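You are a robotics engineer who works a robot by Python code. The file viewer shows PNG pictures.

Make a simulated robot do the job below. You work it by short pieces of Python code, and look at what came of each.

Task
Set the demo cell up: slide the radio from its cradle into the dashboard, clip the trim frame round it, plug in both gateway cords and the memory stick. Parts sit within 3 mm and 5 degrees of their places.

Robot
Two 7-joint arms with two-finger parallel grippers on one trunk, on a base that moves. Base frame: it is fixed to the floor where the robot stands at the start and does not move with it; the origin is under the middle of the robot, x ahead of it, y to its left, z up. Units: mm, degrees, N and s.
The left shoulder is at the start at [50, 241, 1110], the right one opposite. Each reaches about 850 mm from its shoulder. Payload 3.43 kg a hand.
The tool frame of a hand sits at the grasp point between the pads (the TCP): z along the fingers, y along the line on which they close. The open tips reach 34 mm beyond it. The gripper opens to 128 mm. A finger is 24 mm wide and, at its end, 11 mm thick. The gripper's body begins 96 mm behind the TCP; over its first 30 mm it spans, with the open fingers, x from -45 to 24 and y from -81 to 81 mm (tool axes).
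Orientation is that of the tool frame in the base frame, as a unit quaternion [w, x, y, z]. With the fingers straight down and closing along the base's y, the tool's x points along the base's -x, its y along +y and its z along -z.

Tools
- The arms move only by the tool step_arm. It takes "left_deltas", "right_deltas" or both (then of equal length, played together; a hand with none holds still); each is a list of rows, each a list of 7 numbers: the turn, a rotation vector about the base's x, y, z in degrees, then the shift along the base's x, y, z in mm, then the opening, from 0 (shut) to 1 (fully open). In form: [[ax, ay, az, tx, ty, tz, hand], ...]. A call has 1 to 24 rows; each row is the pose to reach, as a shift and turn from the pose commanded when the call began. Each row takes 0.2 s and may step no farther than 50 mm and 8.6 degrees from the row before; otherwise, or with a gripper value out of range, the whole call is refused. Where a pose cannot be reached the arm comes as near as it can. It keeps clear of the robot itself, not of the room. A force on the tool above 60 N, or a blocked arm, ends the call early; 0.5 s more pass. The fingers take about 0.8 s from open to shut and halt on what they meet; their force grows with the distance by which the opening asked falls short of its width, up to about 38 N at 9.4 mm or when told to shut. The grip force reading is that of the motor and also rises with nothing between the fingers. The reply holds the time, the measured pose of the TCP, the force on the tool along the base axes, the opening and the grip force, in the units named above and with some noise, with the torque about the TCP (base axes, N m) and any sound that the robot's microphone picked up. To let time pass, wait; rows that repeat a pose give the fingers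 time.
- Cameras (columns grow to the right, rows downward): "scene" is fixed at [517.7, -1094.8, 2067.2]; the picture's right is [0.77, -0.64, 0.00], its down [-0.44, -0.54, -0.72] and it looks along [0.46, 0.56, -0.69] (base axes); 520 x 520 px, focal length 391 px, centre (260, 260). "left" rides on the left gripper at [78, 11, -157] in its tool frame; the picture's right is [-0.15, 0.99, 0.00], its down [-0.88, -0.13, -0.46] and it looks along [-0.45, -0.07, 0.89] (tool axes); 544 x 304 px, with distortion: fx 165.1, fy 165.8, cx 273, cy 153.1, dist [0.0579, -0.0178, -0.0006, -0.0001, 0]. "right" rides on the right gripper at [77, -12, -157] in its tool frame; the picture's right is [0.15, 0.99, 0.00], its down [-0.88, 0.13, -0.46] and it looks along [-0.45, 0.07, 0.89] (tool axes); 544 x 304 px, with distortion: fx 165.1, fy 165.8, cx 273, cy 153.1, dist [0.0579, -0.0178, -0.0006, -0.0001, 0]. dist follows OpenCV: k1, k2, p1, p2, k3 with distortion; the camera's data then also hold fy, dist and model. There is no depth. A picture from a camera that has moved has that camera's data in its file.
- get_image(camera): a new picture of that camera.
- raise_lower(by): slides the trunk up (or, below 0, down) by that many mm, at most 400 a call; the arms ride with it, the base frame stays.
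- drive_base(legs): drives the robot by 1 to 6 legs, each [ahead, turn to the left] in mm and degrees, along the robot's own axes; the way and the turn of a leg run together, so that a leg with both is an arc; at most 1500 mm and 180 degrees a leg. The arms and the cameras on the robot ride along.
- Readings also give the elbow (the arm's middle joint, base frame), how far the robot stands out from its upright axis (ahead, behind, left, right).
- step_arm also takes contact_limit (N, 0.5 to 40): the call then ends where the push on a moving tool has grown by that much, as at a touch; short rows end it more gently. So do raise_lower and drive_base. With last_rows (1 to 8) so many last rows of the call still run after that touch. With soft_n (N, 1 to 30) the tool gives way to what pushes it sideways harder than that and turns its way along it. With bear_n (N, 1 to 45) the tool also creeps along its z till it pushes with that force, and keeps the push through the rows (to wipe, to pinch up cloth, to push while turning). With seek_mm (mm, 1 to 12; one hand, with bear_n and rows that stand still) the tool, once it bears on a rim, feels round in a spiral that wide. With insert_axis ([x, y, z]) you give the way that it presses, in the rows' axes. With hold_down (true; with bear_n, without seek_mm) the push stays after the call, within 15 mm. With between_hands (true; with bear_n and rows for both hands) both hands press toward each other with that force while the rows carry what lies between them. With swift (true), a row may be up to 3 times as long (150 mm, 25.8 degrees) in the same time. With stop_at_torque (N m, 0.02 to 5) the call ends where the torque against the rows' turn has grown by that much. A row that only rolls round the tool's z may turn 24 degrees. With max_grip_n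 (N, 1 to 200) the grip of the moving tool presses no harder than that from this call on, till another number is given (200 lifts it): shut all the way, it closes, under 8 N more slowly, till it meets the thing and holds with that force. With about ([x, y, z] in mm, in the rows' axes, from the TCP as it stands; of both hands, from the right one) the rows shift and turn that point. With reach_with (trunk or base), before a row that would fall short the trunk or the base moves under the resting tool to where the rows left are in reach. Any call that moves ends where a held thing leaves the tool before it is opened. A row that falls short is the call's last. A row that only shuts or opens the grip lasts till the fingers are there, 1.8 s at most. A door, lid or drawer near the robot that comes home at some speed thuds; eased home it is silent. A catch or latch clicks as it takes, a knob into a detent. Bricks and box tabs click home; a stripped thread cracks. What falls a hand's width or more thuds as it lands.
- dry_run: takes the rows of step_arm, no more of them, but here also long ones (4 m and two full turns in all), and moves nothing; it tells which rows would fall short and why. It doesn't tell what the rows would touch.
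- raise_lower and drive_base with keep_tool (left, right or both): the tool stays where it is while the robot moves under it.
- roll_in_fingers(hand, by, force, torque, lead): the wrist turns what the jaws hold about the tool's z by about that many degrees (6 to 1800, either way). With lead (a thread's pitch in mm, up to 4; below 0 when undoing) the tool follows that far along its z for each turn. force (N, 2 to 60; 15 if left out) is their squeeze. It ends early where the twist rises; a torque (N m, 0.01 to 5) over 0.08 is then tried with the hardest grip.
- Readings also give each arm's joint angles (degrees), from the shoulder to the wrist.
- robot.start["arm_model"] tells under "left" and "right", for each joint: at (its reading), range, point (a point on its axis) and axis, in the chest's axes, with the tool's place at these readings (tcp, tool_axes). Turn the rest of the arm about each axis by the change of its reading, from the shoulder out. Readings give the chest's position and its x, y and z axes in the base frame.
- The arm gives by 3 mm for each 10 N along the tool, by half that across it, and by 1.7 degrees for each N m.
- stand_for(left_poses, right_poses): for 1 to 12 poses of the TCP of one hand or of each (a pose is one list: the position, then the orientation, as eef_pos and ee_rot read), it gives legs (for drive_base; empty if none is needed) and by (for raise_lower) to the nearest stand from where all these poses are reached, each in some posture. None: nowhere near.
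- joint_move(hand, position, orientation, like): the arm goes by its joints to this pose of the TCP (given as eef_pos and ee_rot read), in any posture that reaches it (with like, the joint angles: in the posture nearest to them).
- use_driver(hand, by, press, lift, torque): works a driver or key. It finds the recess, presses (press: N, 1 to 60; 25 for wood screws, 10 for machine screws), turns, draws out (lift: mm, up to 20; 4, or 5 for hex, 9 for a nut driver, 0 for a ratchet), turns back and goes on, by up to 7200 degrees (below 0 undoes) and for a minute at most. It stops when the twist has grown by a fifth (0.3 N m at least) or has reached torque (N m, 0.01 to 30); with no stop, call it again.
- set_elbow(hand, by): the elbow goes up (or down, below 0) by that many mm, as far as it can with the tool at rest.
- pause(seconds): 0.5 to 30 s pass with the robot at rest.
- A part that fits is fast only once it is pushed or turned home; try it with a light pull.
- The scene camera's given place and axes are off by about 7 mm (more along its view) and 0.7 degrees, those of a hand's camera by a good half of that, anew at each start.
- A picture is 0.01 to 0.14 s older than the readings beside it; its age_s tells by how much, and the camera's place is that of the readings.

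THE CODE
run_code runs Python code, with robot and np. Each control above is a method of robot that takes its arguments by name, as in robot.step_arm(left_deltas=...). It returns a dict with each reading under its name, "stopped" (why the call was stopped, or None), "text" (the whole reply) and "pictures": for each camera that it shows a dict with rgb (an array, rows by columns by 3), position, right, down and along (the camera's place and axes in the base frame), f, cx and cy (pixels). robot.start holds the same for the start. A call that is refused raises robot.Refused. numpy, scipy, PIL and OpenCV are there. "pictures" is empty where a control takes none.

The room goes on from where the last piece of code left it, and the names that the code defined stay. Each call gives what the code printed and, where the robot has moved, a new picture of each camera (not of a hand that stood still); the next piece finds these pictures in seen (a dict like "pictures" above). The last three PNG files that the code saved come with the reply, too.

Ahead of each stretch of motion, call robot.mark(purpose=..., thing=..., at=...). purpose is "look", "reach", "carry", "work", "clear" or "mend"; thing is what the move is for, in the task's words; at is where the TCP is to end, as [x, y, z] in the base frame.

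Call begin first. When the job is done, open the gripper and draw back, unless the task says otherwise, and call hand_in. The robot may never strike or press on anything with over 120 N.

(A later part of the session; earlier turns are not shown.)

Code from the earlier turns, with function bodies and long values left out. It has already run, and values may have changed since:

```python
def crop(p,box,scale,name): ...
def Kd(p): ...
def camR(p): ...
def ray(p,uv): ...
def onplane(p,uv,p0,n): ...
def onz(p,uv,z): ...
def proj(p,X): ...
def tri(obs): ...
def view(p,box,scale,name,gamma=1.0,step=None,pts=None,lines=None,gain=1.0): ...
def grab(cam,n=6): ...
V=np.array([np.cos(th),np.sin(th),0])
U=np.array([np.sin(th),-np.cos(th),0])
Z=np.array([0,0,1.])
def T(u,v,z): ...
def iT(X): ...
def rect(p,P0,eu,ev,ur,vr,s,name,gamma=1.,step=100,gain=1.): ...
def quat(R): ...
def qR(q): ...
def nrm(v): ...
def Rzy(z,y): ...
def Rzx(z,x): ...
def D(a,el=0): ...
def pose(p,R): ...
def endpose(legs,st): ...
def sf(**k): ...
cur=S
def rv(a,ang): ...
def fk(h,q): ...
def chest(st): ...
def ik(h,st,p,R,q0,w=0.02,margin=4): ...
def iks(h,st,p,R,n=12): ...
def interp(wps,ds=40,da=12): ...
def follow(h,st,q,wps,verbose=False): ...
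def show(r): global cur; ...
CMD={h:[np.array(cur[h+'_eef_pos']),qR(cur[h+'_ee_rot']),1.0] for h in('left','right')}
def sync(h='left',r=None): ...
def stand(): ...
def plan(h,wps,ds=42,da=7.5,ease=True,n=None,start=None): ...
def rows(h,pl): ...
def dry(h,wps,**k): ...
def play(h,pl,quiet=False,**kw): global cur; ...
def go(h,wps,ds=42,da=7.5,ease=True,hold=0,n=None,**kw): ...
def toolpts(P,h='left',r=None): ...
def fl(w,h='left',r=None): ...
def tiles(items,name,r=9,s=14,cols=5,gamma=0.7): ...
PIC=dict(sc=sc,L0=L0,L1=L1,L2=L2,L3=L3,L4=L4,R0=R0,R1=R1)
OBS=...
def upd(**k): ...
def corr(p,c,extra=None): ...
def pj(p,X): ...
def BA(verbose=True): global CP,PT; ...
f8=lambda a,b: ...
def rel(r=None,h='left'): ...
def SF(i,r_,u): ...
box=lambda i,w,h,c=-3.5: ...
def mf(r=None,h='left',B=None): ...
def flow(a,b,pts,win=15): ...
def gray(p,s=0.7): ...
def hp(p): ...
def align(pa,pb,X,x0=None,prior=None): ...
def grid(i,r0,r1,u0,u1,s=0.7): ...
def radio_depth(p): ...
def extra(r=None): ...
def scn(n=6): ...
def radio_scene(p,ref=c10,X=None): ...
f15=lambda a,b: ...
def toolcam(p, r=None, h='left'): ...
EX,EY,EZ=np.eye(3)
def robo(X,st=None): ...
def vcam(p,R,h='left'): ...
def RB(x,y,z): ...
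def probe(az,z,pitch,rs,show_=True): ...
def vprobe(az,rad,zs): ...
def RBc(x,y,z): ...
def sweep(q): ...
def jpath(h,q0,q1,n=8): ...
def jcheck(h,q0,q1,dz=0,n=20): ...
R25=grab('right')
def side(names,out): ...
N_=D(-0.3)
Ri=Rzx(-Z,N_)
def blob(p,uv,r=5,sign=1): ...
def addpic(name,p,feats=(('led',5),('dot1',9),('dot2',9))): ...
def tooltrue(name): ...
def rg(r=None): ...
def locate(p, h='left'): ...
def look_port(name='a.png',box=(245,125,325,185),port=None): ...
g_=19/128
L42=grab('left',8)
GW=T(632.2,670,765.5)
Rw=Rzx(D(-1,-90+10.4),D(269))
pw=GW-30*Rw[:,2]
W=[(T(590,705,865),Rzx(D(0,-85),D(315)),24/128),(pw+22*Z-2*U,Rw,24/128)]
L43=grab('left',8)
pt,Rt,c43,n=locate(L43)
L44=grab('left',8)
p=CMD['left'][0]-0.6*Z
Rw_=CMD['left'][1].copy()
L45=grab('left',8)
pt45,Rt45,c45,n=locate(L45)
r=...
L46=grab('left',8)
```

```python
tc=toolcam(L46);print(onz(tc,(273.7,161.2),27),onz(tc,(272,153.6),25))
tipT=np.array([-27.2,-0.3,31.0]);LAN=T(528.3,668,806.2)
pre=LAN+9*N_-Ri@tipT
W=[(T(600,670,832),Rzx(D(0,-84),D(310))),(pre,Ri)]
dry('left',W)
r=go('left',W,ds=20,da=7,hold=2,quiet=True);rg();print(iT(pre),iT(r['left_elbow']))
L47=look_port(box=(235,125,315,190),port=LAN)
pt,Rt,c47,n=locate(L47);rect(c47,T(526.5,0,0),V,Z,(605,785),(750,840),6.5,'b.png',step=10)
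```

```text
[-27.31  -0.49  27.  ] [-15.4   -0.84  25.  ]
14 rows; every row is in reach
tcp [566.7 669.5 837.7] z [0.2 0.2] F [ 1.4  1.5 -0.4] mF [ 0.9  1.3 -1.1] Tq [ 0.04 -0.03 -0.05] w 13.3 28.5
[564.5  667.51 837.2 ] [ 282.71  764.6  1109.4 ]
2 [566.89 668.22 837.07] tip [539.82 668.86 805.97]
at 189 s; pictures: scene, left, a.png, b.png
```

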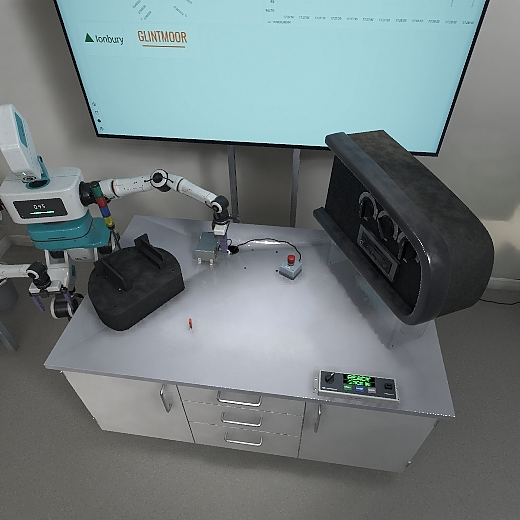

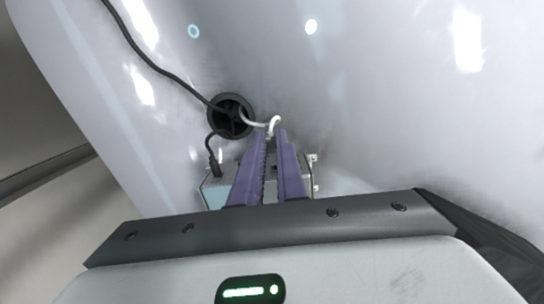

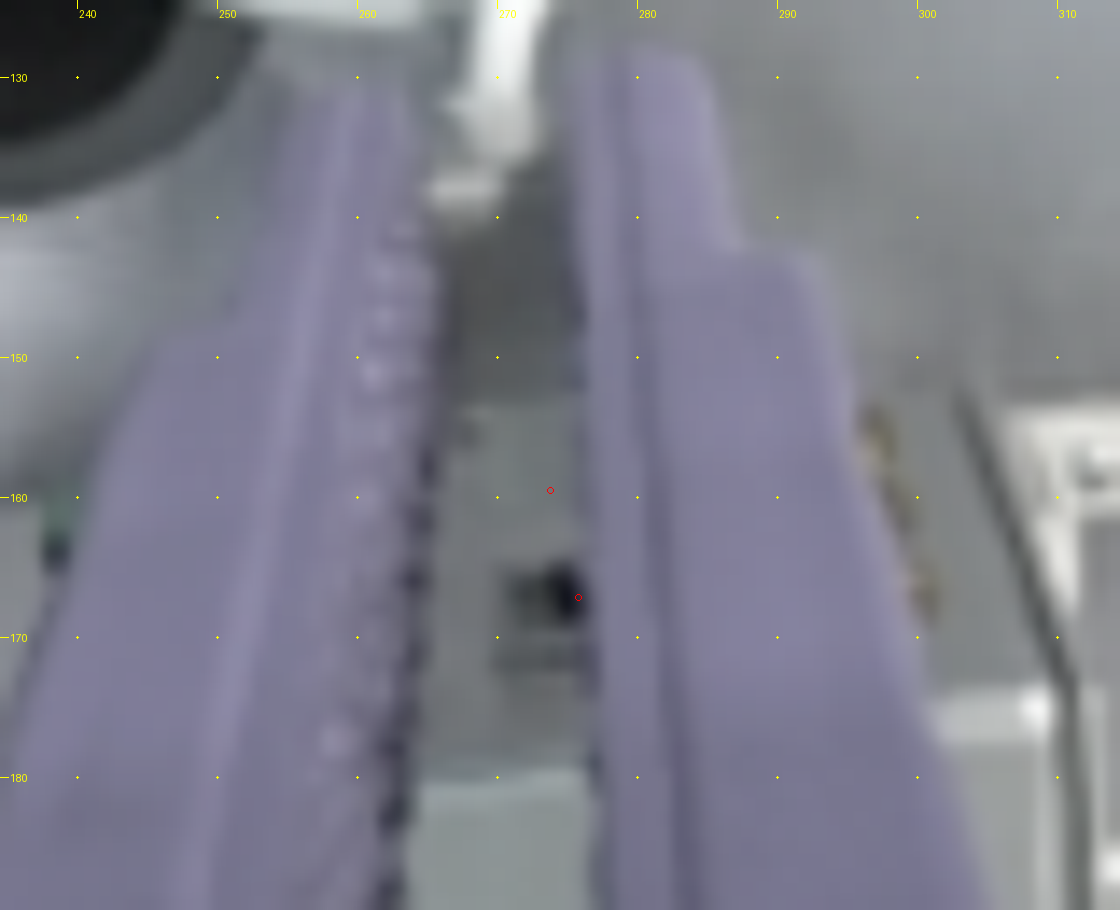

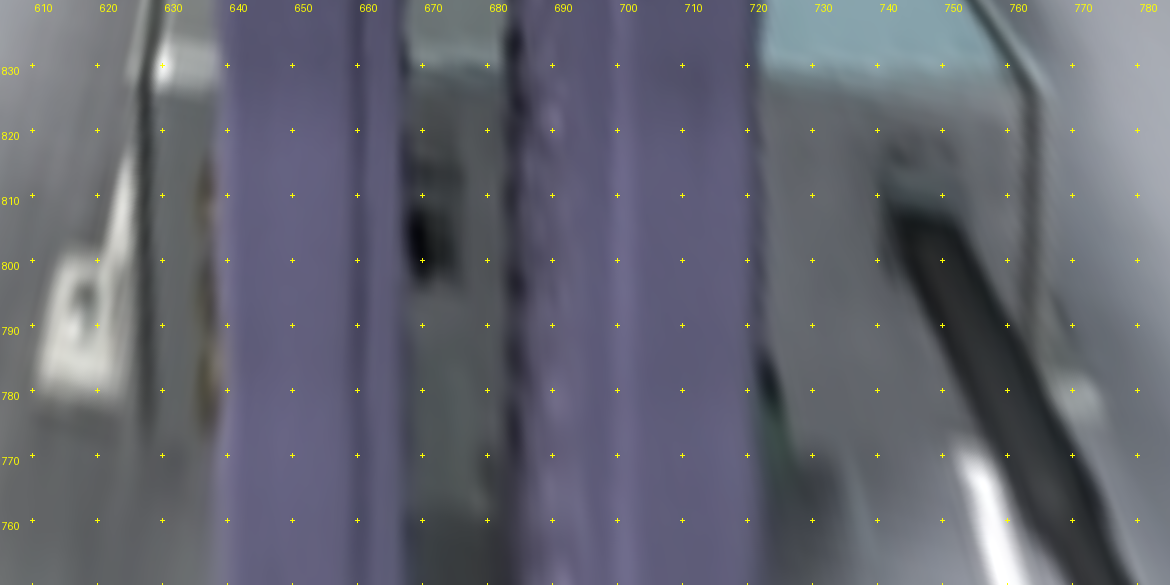

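```python
robot.mark(purpose='work',thing='gateway cord (network)',at=[float(x) for x in T(544,668,837)])
r=go('left',[(CMD['left'][0]-9*N_,Ri)],ds=3,hold=1,quiet=True);rg()
L48=look_port(box=(235,125,315,190),port=LAN)
```

```text
tcp [554.8 668.8 838.8] z [0.3 0.2] F [ 0.9  1.  -1. ] mF  Tq [ 0.02 -0.06  0.01] w 13.3 28.0
2 [556.84 667.8  837.63] tip [529.84 668.51 806.47]
at 191 s; pictures: scene, left, a.png
```

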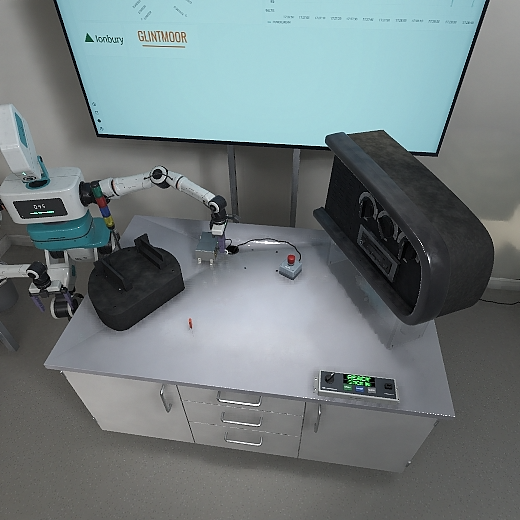

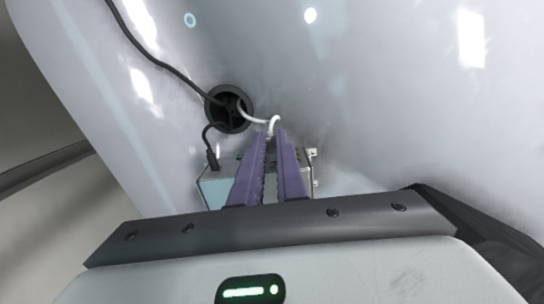

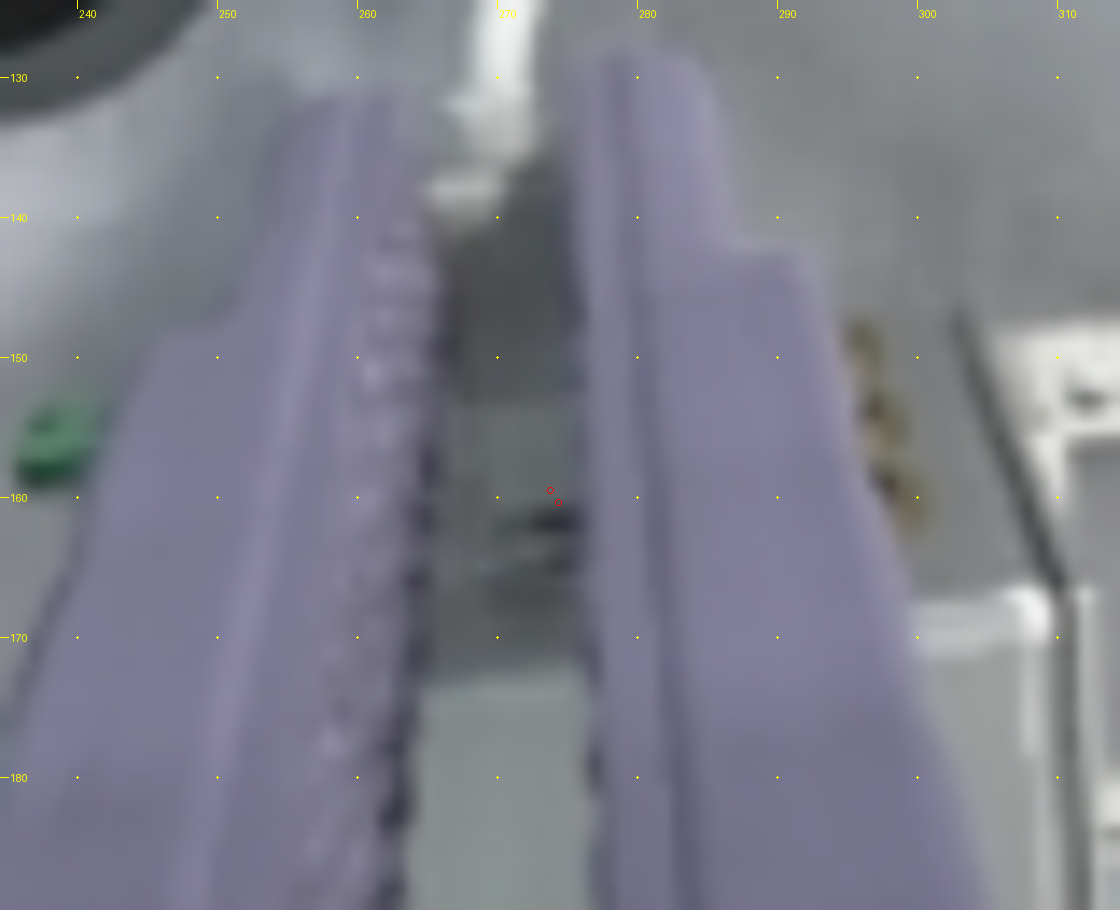

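```python
r=go('left',[(CMD['left'][0]-14*N_,Ri)],ds=1.3,ease=False,hold=1,contact_limit=6,quiet=True);rg()
L49=look_port(box=(235,125,315,190),port=LAN)
```

```text
tcp [553.2 668.3 837.9] z [0.6 0.3] F [ 2.2  0.3 -0.7] mF  Tq [ 0.1  -0.07  0.02] w 13.3 28.1
  >> stopped in row 6 (left hand): the force on the tool changed by as much as was asked; the commanded pose now lies on the row's line, as far along as the tool got
2 [555.21 668.36 837.94] tip [528.44 669.06 806.57]
at 192 s; pictures: scene, a.png
```

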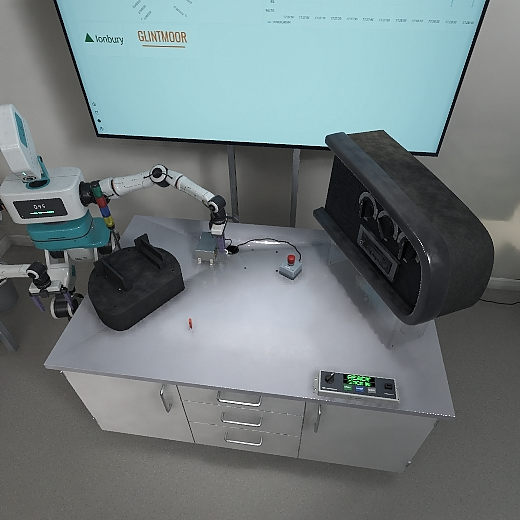

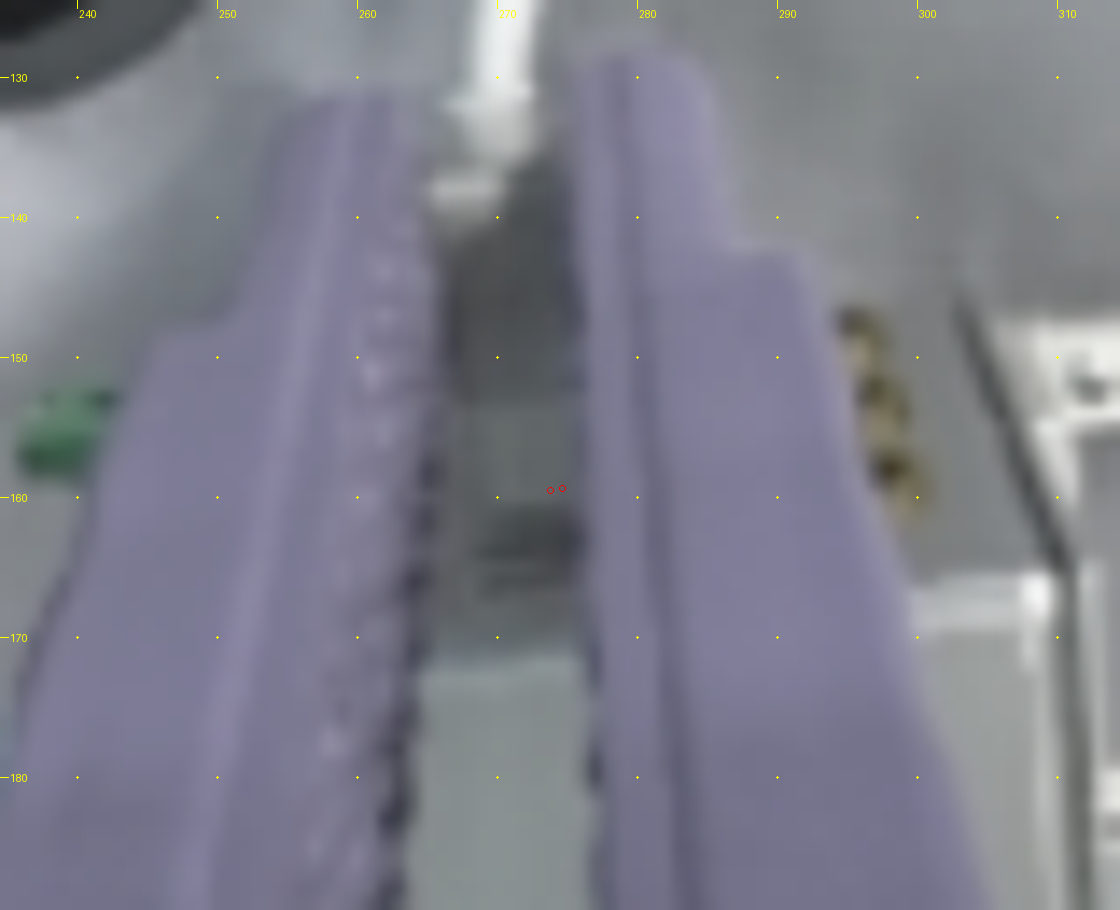

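```python
p0=CMD['left'][0].copy();Rk=CMD['left'][1].copy()
offs=[(-1.0,0.3),(-1.8,0.6),(-1.6,1.6),(-0.6,2.0),(0.0,1.0),(-0.2,-0.3),(-1.0,-1.2),(-2.0,-0.8),(-1.8,0.2),(-1.1,0.4),(-1.1,0.4),(-1.1,0.4)]
pl=[(p0-1.5*N_+a*V+b*Z,Rk,0.0) for a,b in offs]
r=play('left',pl,quiet=True);rg()
L50=look_port(box=(235,125,315,190),port=LAN)
```

```text
tcp [553.8 667.8 837.6] z [0.3 0.5] F [1.8 2.4 0.4] mF [2.2 2.2 0.3] Tq [ 0.1  -0.01  0.04] w 13.3 28.3
2 [554.45 667.41 837.65] tip [527.45 668.24 806.48]
at 195 s; pictures: scene, a.png
```

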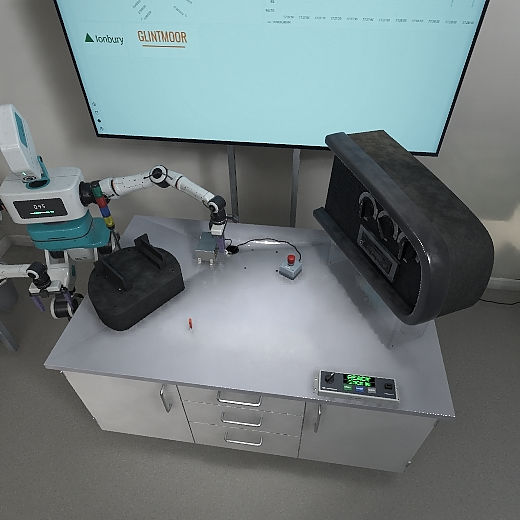

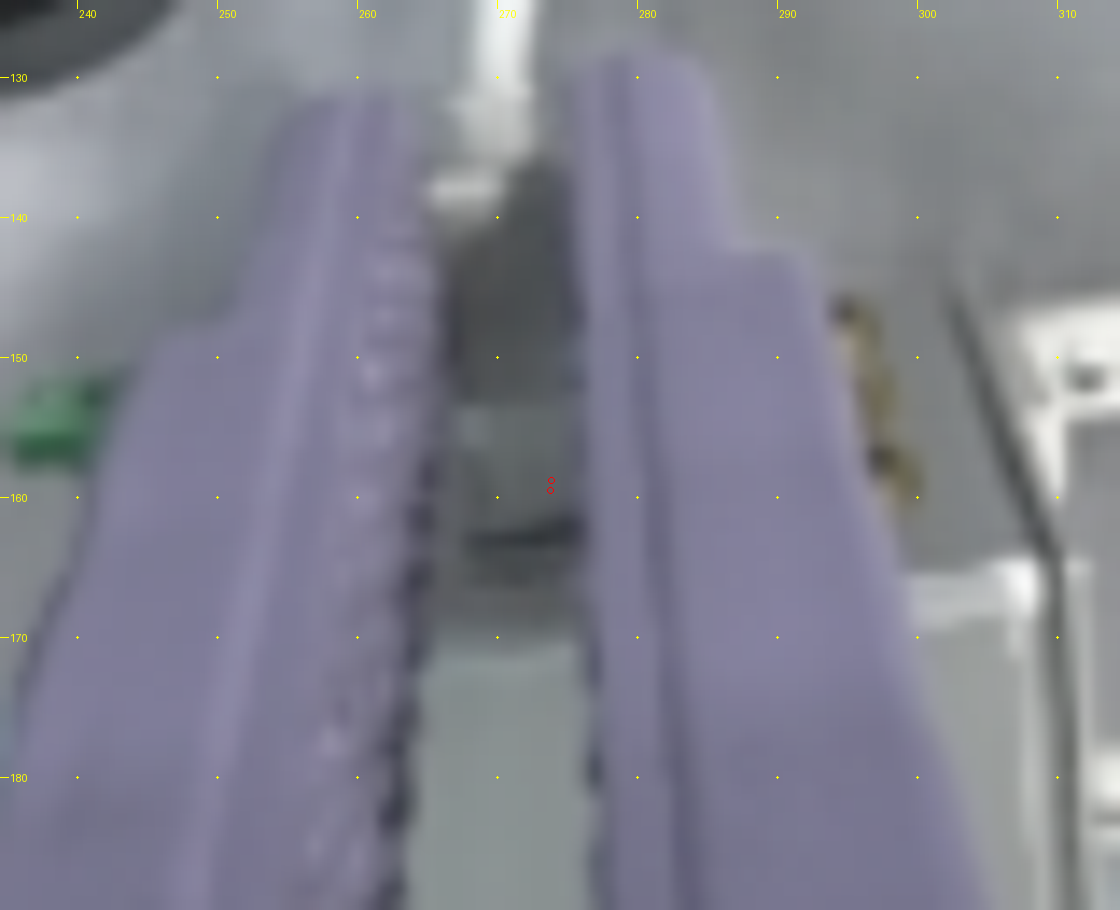

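```python
r=go('left',[(CMD['left'][0]-14*N_+0.2*V,Ri)],ds=1.3,ease=False,hold=1,contact_limit=8,quiet=True);rg()
L51=look_port(box=(235,125,315,190),port=LAN)
```

```text
tcp [547.1 667.8 838.1] z [0.2 0.6] F [ 2.6  2.5 -0.1] mF  Tq [ 0.07 -0.1  -0.01] w 13.3 27.6
  >> stopped in row 9 (left hand): the force on the tool changed by as much as was asked; the commanded pose now lies on the row's line, as far along as the tool got
1 [548.94 667.48 838.76] tip [521.92 668.25 807.6 ]
at 197 s; pictures: scene, left, a.png
```

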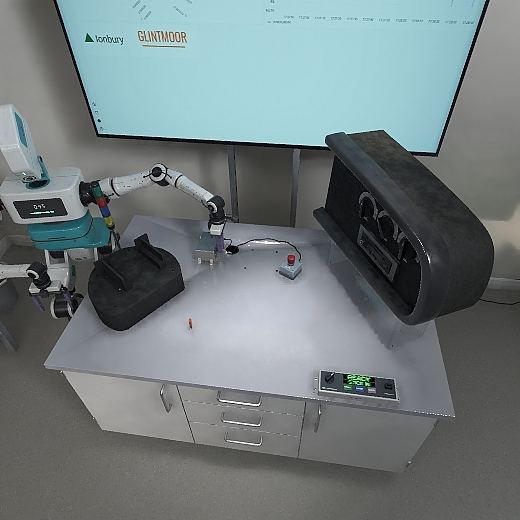

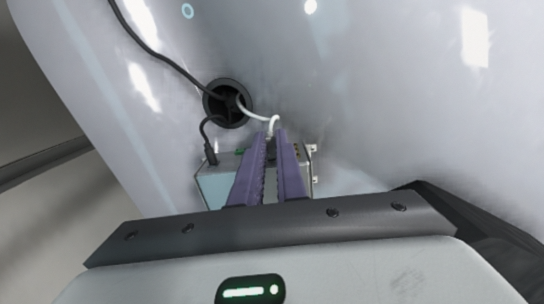

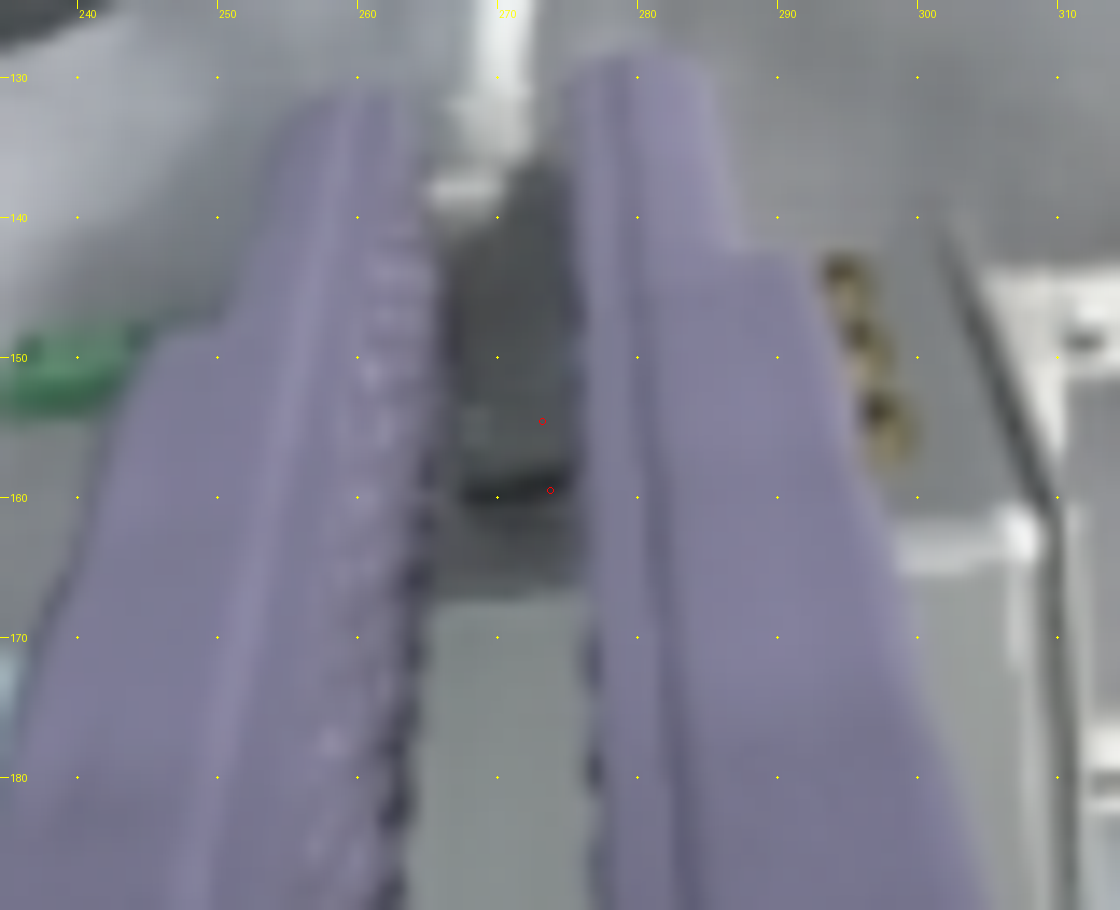

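```python
r=go('left',[(CMD['left'][0]-12*N_,Ri)],ds=1.5,ease=False,hold=2,contact_limit=20,quiet=True);rg()
L52=look_port(box=(235,125,315,190),port=LAN)
```

```text
tcp [543.2 668.9 838.8] z [ 1.1 -0.3] F [17.8  1.8 -1.9] mF [17.2  1.  -1.3] Tq [ 0.07 -0.53 -0.01] w 13.2 27.3
  >> heard: snap
0 [543.42 668.17 838.06] tip [516.82 668.33 806.54]
at 199 s; pictures: scene, left, a.png
```

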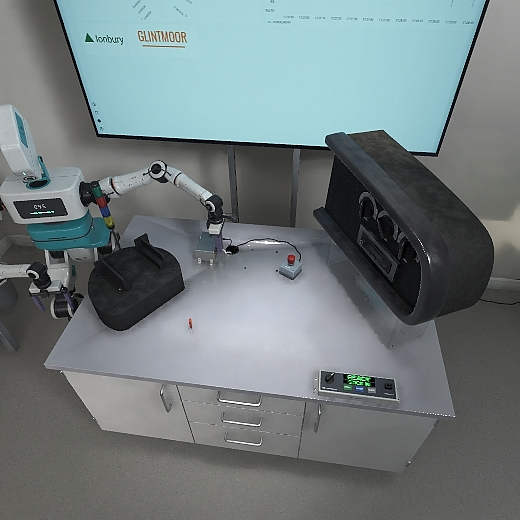

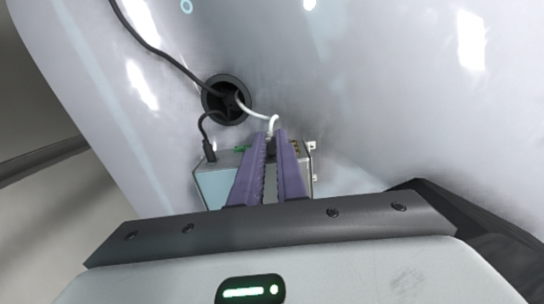

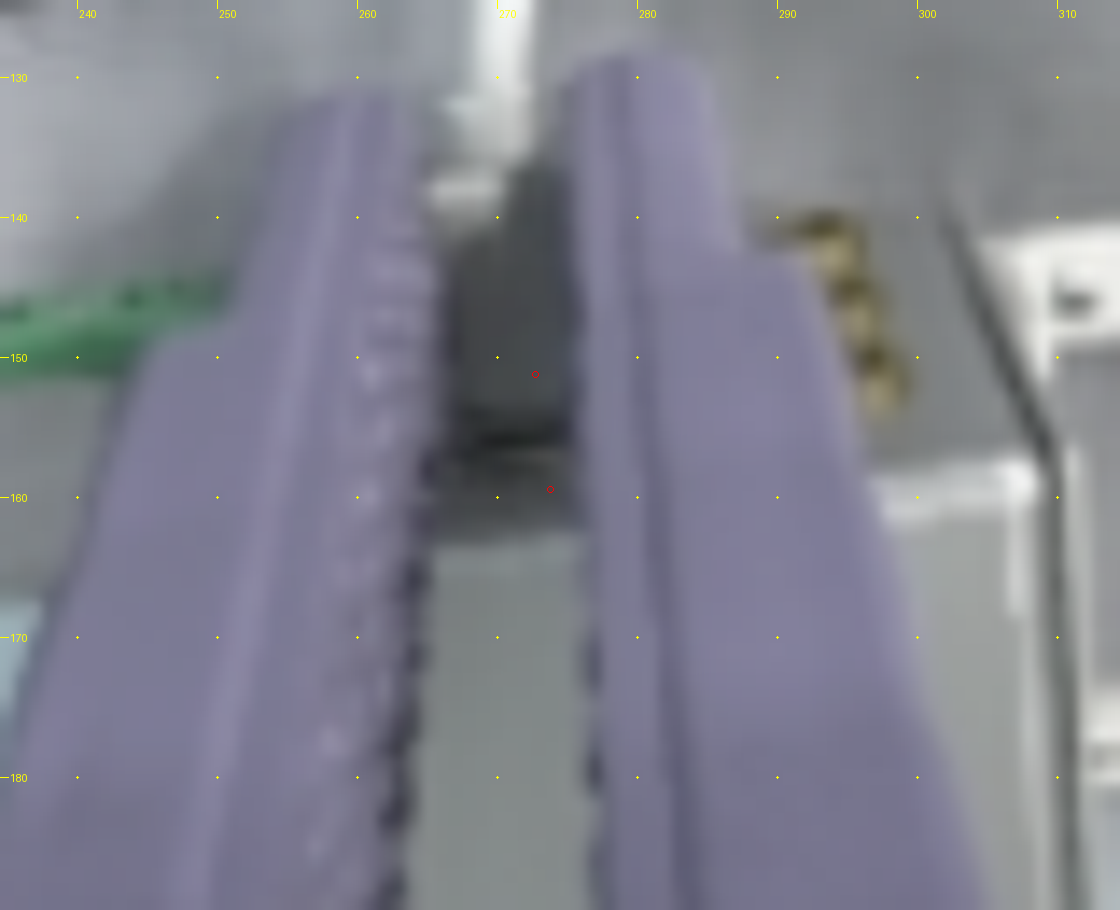

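```python
u0_=iT(cur['left_eef_pos'])[0]
r=go('left',[(CMD['left'][0]+10.3*N_,Ri)],ds=3,ease=False,hold=3,quiet=True);rg()
if np.array(r['left_mean force'])@U<-2 and iT(r['left_eef_pos'])[0]-u0_<1.8:
    robot.mark(purpose='clear',thing='gateway cord (network)',at=[float(x) for x in T(548,710,1065)])
    p=CMD['left'][0]-1.5*N_;g_=20/128
    r=play('left',[(p,Ri,g_)]*3+plan('left',[(p+22*Z+3*U,Ri,g_),(p+50*Z+25*U+25*V,Ri,0.9)],ds=14,start=(p,Ri,g_)),quiet=True);rg()
    L53=grab('left',8);view(L53,(200,100,340,200),9,'b.png',gamma=0.8)
```

```text
tcp [545.2 668.5 838.5] z [-1.2 -0.4] F [-3.5  3.   0.8] mF [-3.1  3.4  0.8] Tq [ 0.13  0.12 -0.03] w 13.2 28.4
at 201 s; pictures: scene
```

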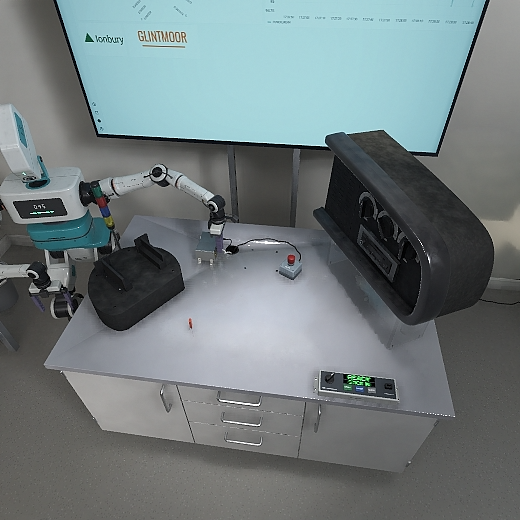

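```python
L52b=look_port(box=(235,125,315,190),port=LAN)
robot.mark(purpose='clear',thing='gateway cord (network)',at=[float(x) for x in T(548,710,1065)])
p=CMD['left'][0]-1.5*N_+0.7*V;g_=20/128
r=play('left',[(p,Ri,g_)]*3+plan('left',[(p+22*Z+3*U,Ri,g_),(p+50*Z+28*U+25*V,Ri,0.9)],ds=14,start=(p,Ri,g_)),quiet=True);rg()
L53=grab('left',8);view(L53,(200,100,340,200),9,'b.png',gamma=0.8)
```

```text
0 [545.14 668.33 838.35] tip [517.32 668.59 807.91]
tcp [571.6 694.2 887.9] z [-0.6 -0.9] F [ 0.1 -0.1 -0.6] mF  Tq [0.01 0.01 0.01] w 115.0 0.1
at 203 s; pictures: scene, left, a.png, b.png
```

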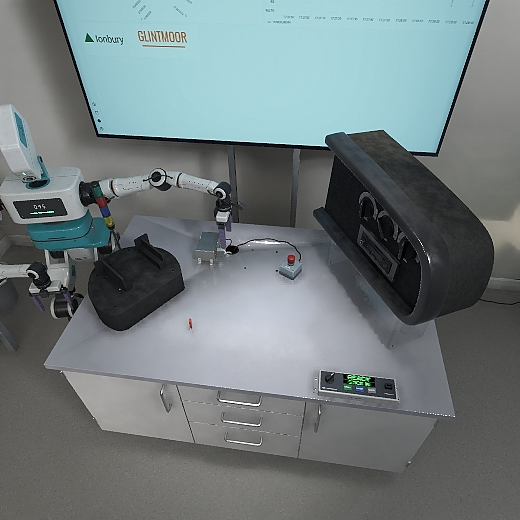

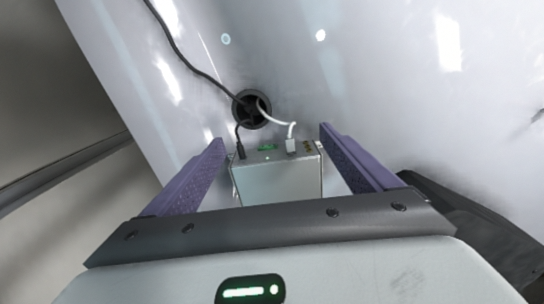

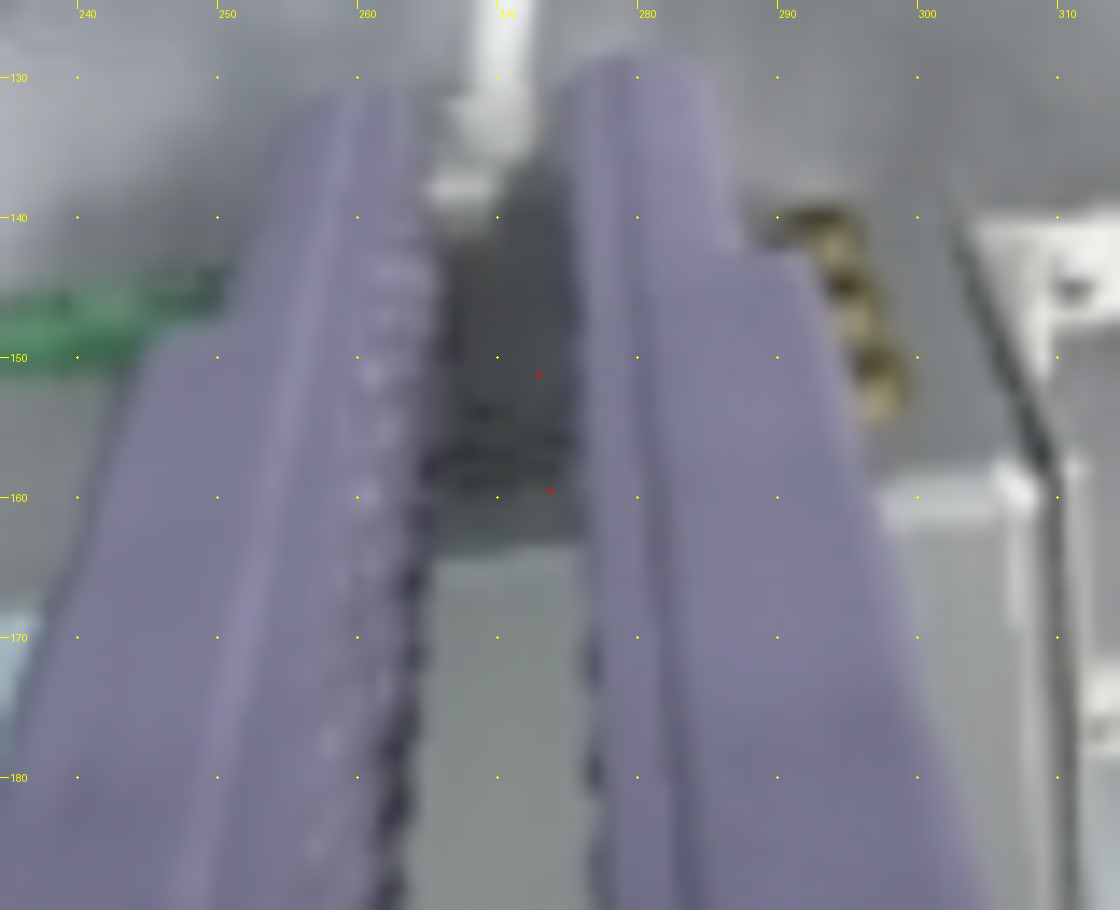

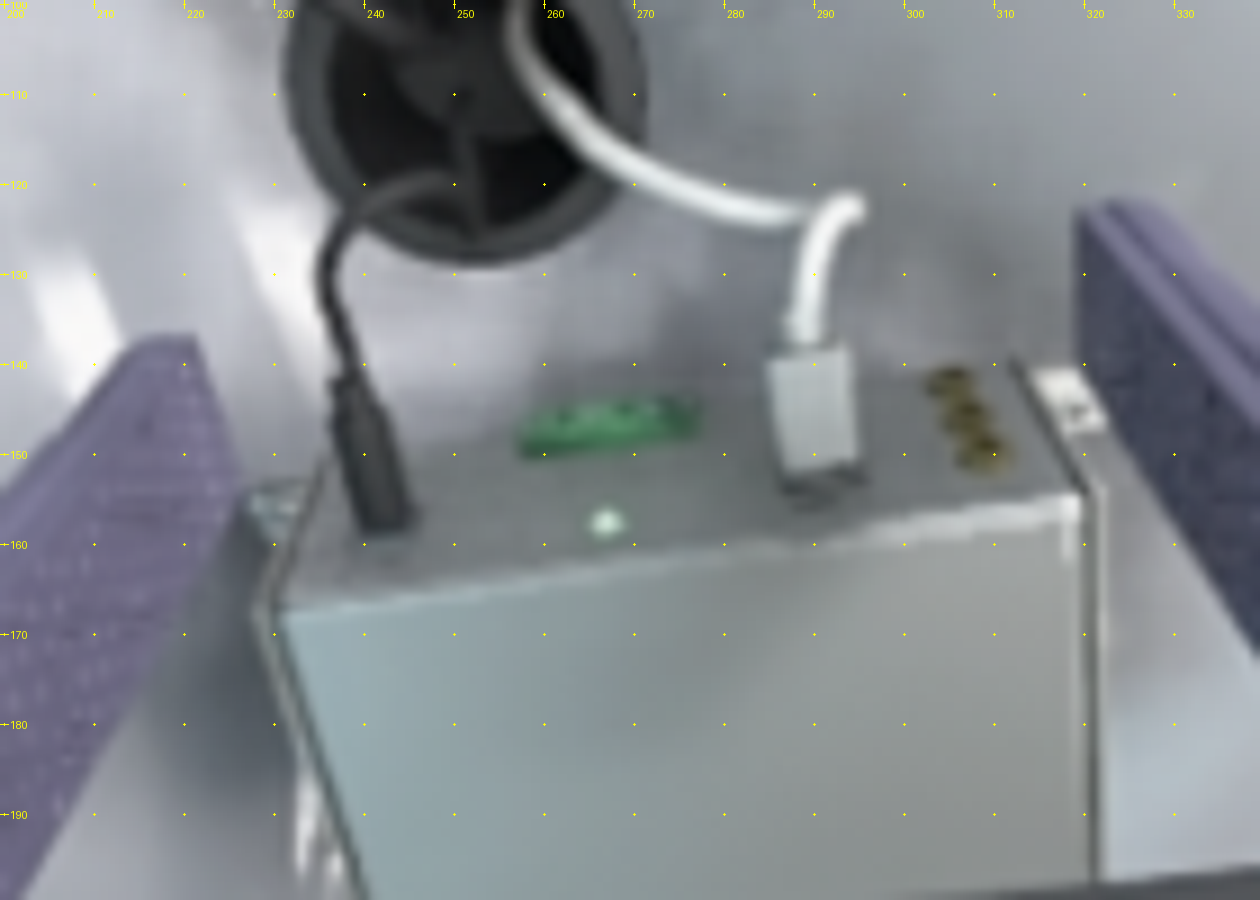

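```python
sync()
robot.mark(purpose='reach',thing='memory stick',at=[float(x) for x in T(510,239,820)])
r=go('left',[(T(520,710,975),Ri,0.9)],ds=35)
r=show(robot.raise_lower(by=186));sync()
eh=r['left_elbow'][2]-r['chest position'][2];print('elbow over shoulder',eh)
if not r['stopped'] and eh>120 and r['chest position'][2]>1222:
    legs=[[0,-21],[330,0]]
    e=endpose(legs,cur['robot x, y, heading']);print(iT([e[0],e[1],0]),e[2]+47)
    r=show(robot.drive_base(legs=legs));sync();sync('right')
```

```text
t=204.4 stopped=None
 left uvz=[521.  709.2 976.2] z=[ 0.  0. -1.] y=[-0.007 -1.     0.   ] F=[-0.5 -0.9 -0.1] Tq=[-0.02 -0.01 -0.02] w=115.0 gf=0.0 q=[ 10. 122. -38.  51. -50.  91.  23.] elbow=[ 241.  814. 1191.]
 chest [-264.3  727.4 1039.7] head -75.7 out [383.0, 280.0, 853.0, 384.0]
 >> left joints allow a turn about the tool's z of: [200.0, -180.0]
t=207.2 stopped=None
 left uvz=[ 520.6  710.1 1160.6] z=[-0.004 -0.002 -1.   ] y=[-0.007 -1.     0.002] F=[-0.8 -0.   0.7] Tq=[0.02 0.01 0.  ] w=115.0 gf=0.1 q=[ 10. 121. -38.  51. -50.  91.  23.] elbow=[ 241.  815. 1376.]
 chest [-264.1  728.5 1225.6] head -75.7 out [384.0, 280.0, 853.0, 384.0]
elbow over shoulder 150.60000000000014
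[-302.17  400.65    0.  ] -96.69999999999999
t=210.6 stopped=None
 left uvz=[ 422.7  105.5 1162. ] z=[ 0.001  0.004 -1.   ] y=[-0.361 -0.933 -0.004] F=[-0.2  0.9  0.2] Tq=[-0.01 -0.03 -0.01] w=115.0 gf=0.1 q=[  9. 122. -38.  51. -50.  92.  24.] elbow=[ 201.  303. 1378.]
 chest [-303.7  405.1 1225.9] head -96.9 out [383.0, 280.0, 853.0, 384.0]
at 211 s; pictures: scene, right, left
```

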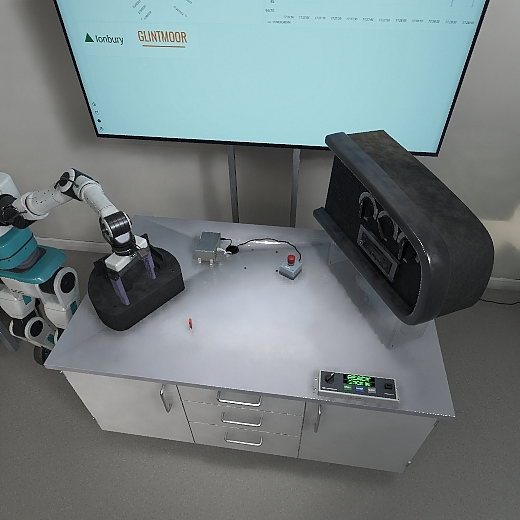

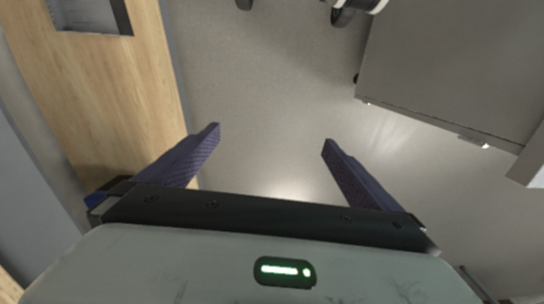

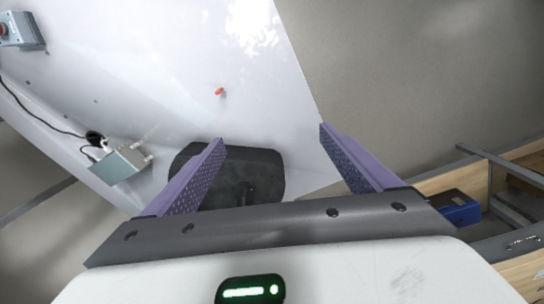

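```python
L54=grab('left');PIC['L54']=L54
legs=[[60,7.5],[315,0],[505,88.5],[160,0]]
e=endpose(legs,cur['robot x, y, heading']);print(iT([e[0],e[1],0]),e[2]+47)
r=show(robot.drive_base(legs=legs));sync();sync('right')
R55=grab('right',8);PIC['R55']=R55
ST=T(510.7,239,810)
uv=pj(corr(R55,'R'),ST-25*Z)[0];print(uv)
if 20<uv[0]<524 and 20<uv[1]<280: view(R55,(int(uv[0])-30,int(uv[1])-20,int(uv[0])+30,int(uv[1])+20),16,'a.png')
uv=pj(corr(R25,'R'),ST-25*Z)[0];view(R25,(int(uv[0])-20,int(uv[1])-12,int(uv[0])+20,int(uv[1])+12),20,'b.png')
uv=pj(corr(L54,'L'),ST-25*Z)[0];view(L54,(int(uv[0])-14,int(uv[1])-12,int(uv[0])+14,int(uv[1])+12),20,'c.png')
```

```text
[ 182.33 -293.21    0.  ] -0.9000000000000057
t=218.5 stopped=None
 left uvz=[ 372.9  482.1 1161.7] z=[-0.002 -0.004 -1.   ] y=[ 0.977 -0.215 -0.001] F=[ 0.2  0.5 -1. ] Tq=[-0.01 -0.02 -0.03] w=115.0 gf=0.0 q=[  9. 122. -38.  51. -50.  92.  24.] elbow=[ 208.  229. 1376.]
 chest [ 183.7 -281.2 1226.4] head 1.7 out [384.0, 280.0, 853.0, 384.0]
 >> cut short: leg 3
[573.31 190.  ]
at 218 s; pictures: scene, right, left, b.png, c.png
```

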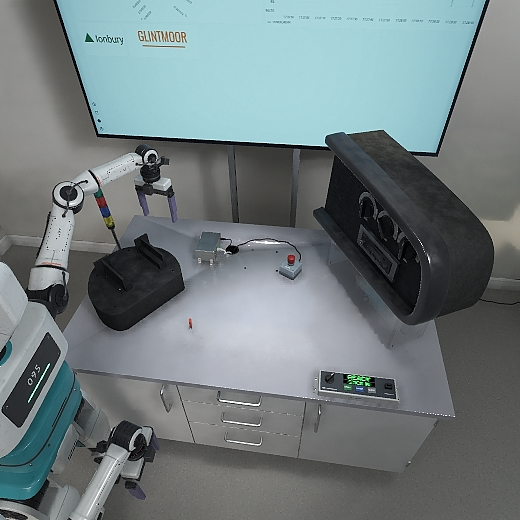

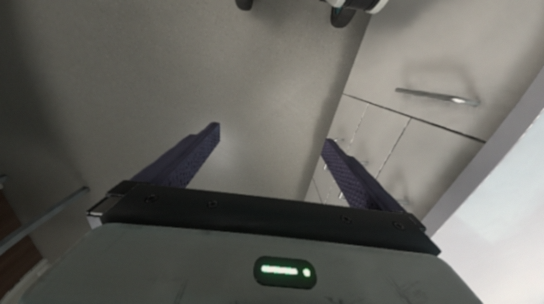

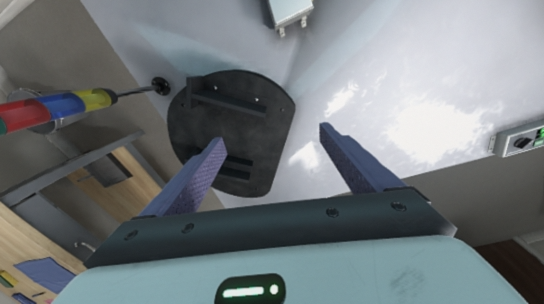

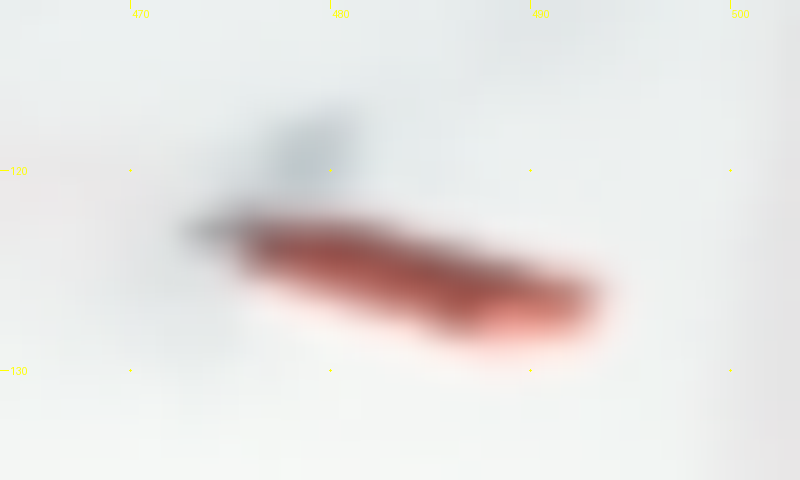

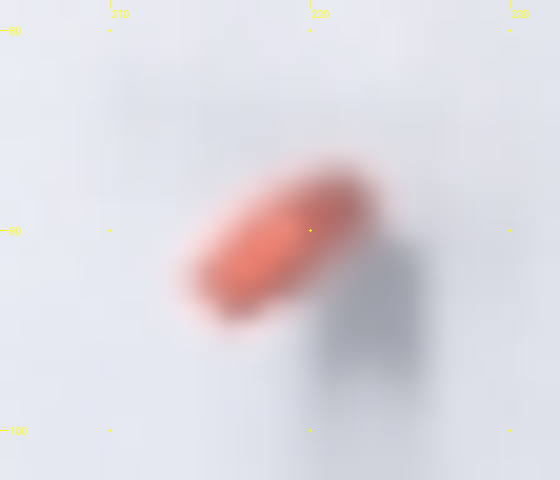

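```python
rect(CP['L1'],T(0,0,810),U,V,(480,540),(210,270),8,'a.png',step=10);rect(corr(L54,'L'),T(0,0,810),U,V,(480,540),(210,270),8,'b.png',step=10)
Rst=Rzx(-Z,D(95))
W=[(T(480,310,1010),Rzx(-Z,D(88)),0.6),(T(510.5,239,872),Rst,50/128)]
dry('left',W)
r=go('left',W,ds=40,hold=2)
L56=grab('left',8);PIC['L56']=L56;r56=cur
rect(corr(L56,'L'),T(0,0,810),U,V,(480,540),(210,270),8,'c.png',step=10)
side(['a.png','b.png','c.png'],'d.png');view(L56,(240,100,305,165),14,'a.png')
```

```text
11 rows; every row is in reach
t=221.8 stopped=None
 left uvz=[508.6 239.1 873.6] z=[-0.006  0.002 -1.   ] y=[ 0.996  0.085 -0.005] F=[-0.8  0.2 -0.3] Tq=[-0.03  0.01  0.03] w=49.8 gf=0.1 q=[-34. 120. -13. 102. -66.  39. 100.] elbow=[ 316.  236. 1338.]
 chest [ 183.7 -281.2 1226.4] head 1.7 out [411.0, 280.0, 611.0, 384.0]
 >> left joints allow a turn about the tool's z of: [270.0, -120.0]
at 222 s; pictures: scene, left, d.png, a.png
```

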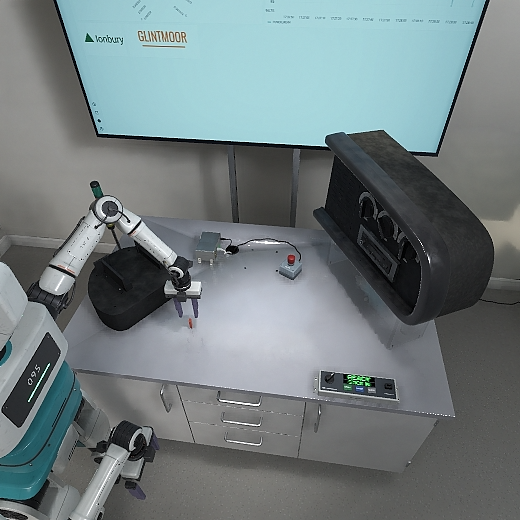

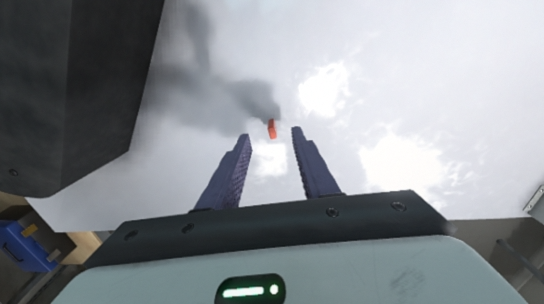

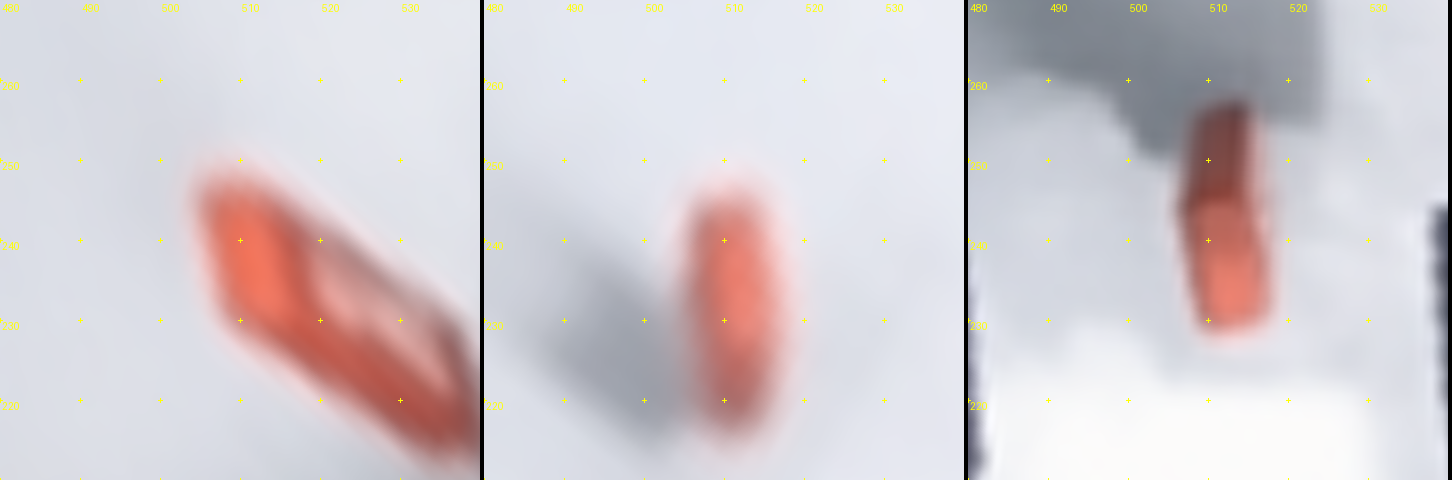

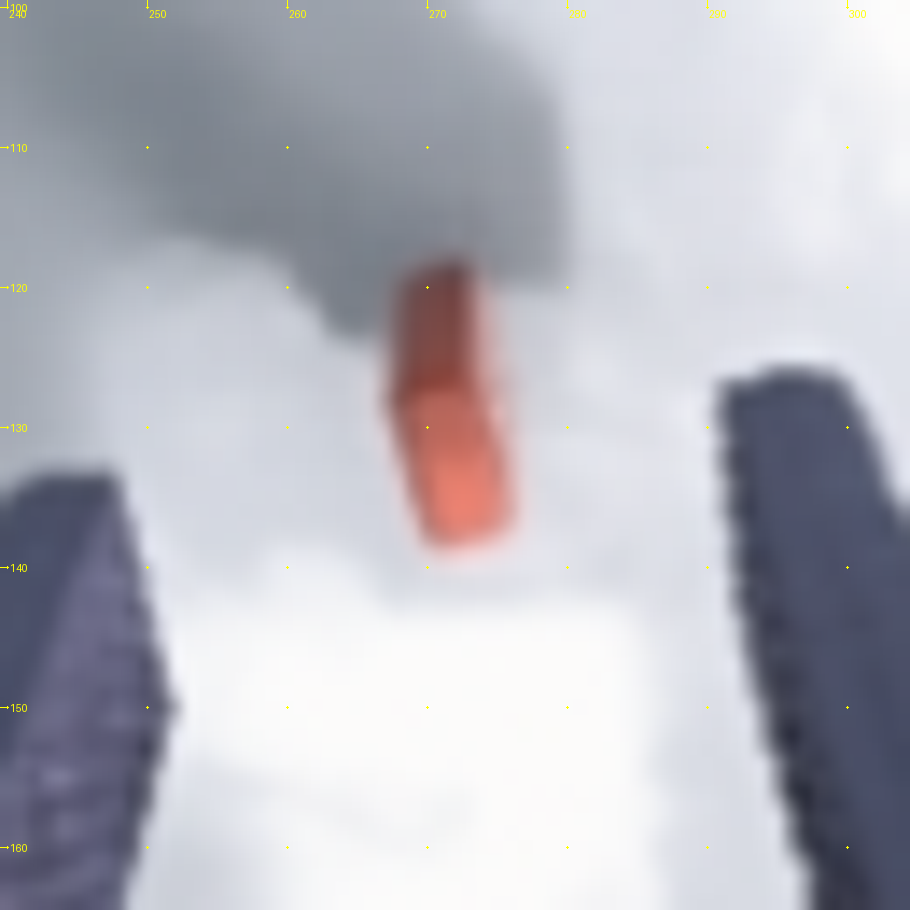

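```python
X,e=tri([(CP['L1'],(443.4,36.4)),(CP['sc'],(189.5,319.5)),(corr(L56,'L'),(271.9,132.9)),(corr(L54,'L'),(217.2,91.4))]);print(iT(X),e)
Rst=Rzx(-Z,D(99))
d=T(512.2,237.4,823)-np.array(cur['left_eef_pos'])
r=go('left',[(T(512.6,237.4,850),Rst,34/128),(T(512.6,237.4,822),Rst,30/128)],ds=12,hold=2,quiet=True);rg()
L57=grab('left',8);r57=cur
dz=cur['left_eef_pos'][2]-810
rect(toolcam(L57),[0,0,dz],EY,EX,(-30,30),(-30,40),12,'a.png',step=5)
```

```text
[511.71 236.87 811.29] [array([ 0.2, -0.2]), array([0.2, 0.3]), array([-0.4,  0.4]), array([-0.5,  0.3])]
tcp [512.  236.3 823.2] z [0.  0.1] F [ 0.4 -0.2  0. ] mF [-0.4  0.7 -0.1] Tq [-0.02  0.03  0.02] w 30.5 0.1
at 224 s; pictures: scene, left, a.png
```

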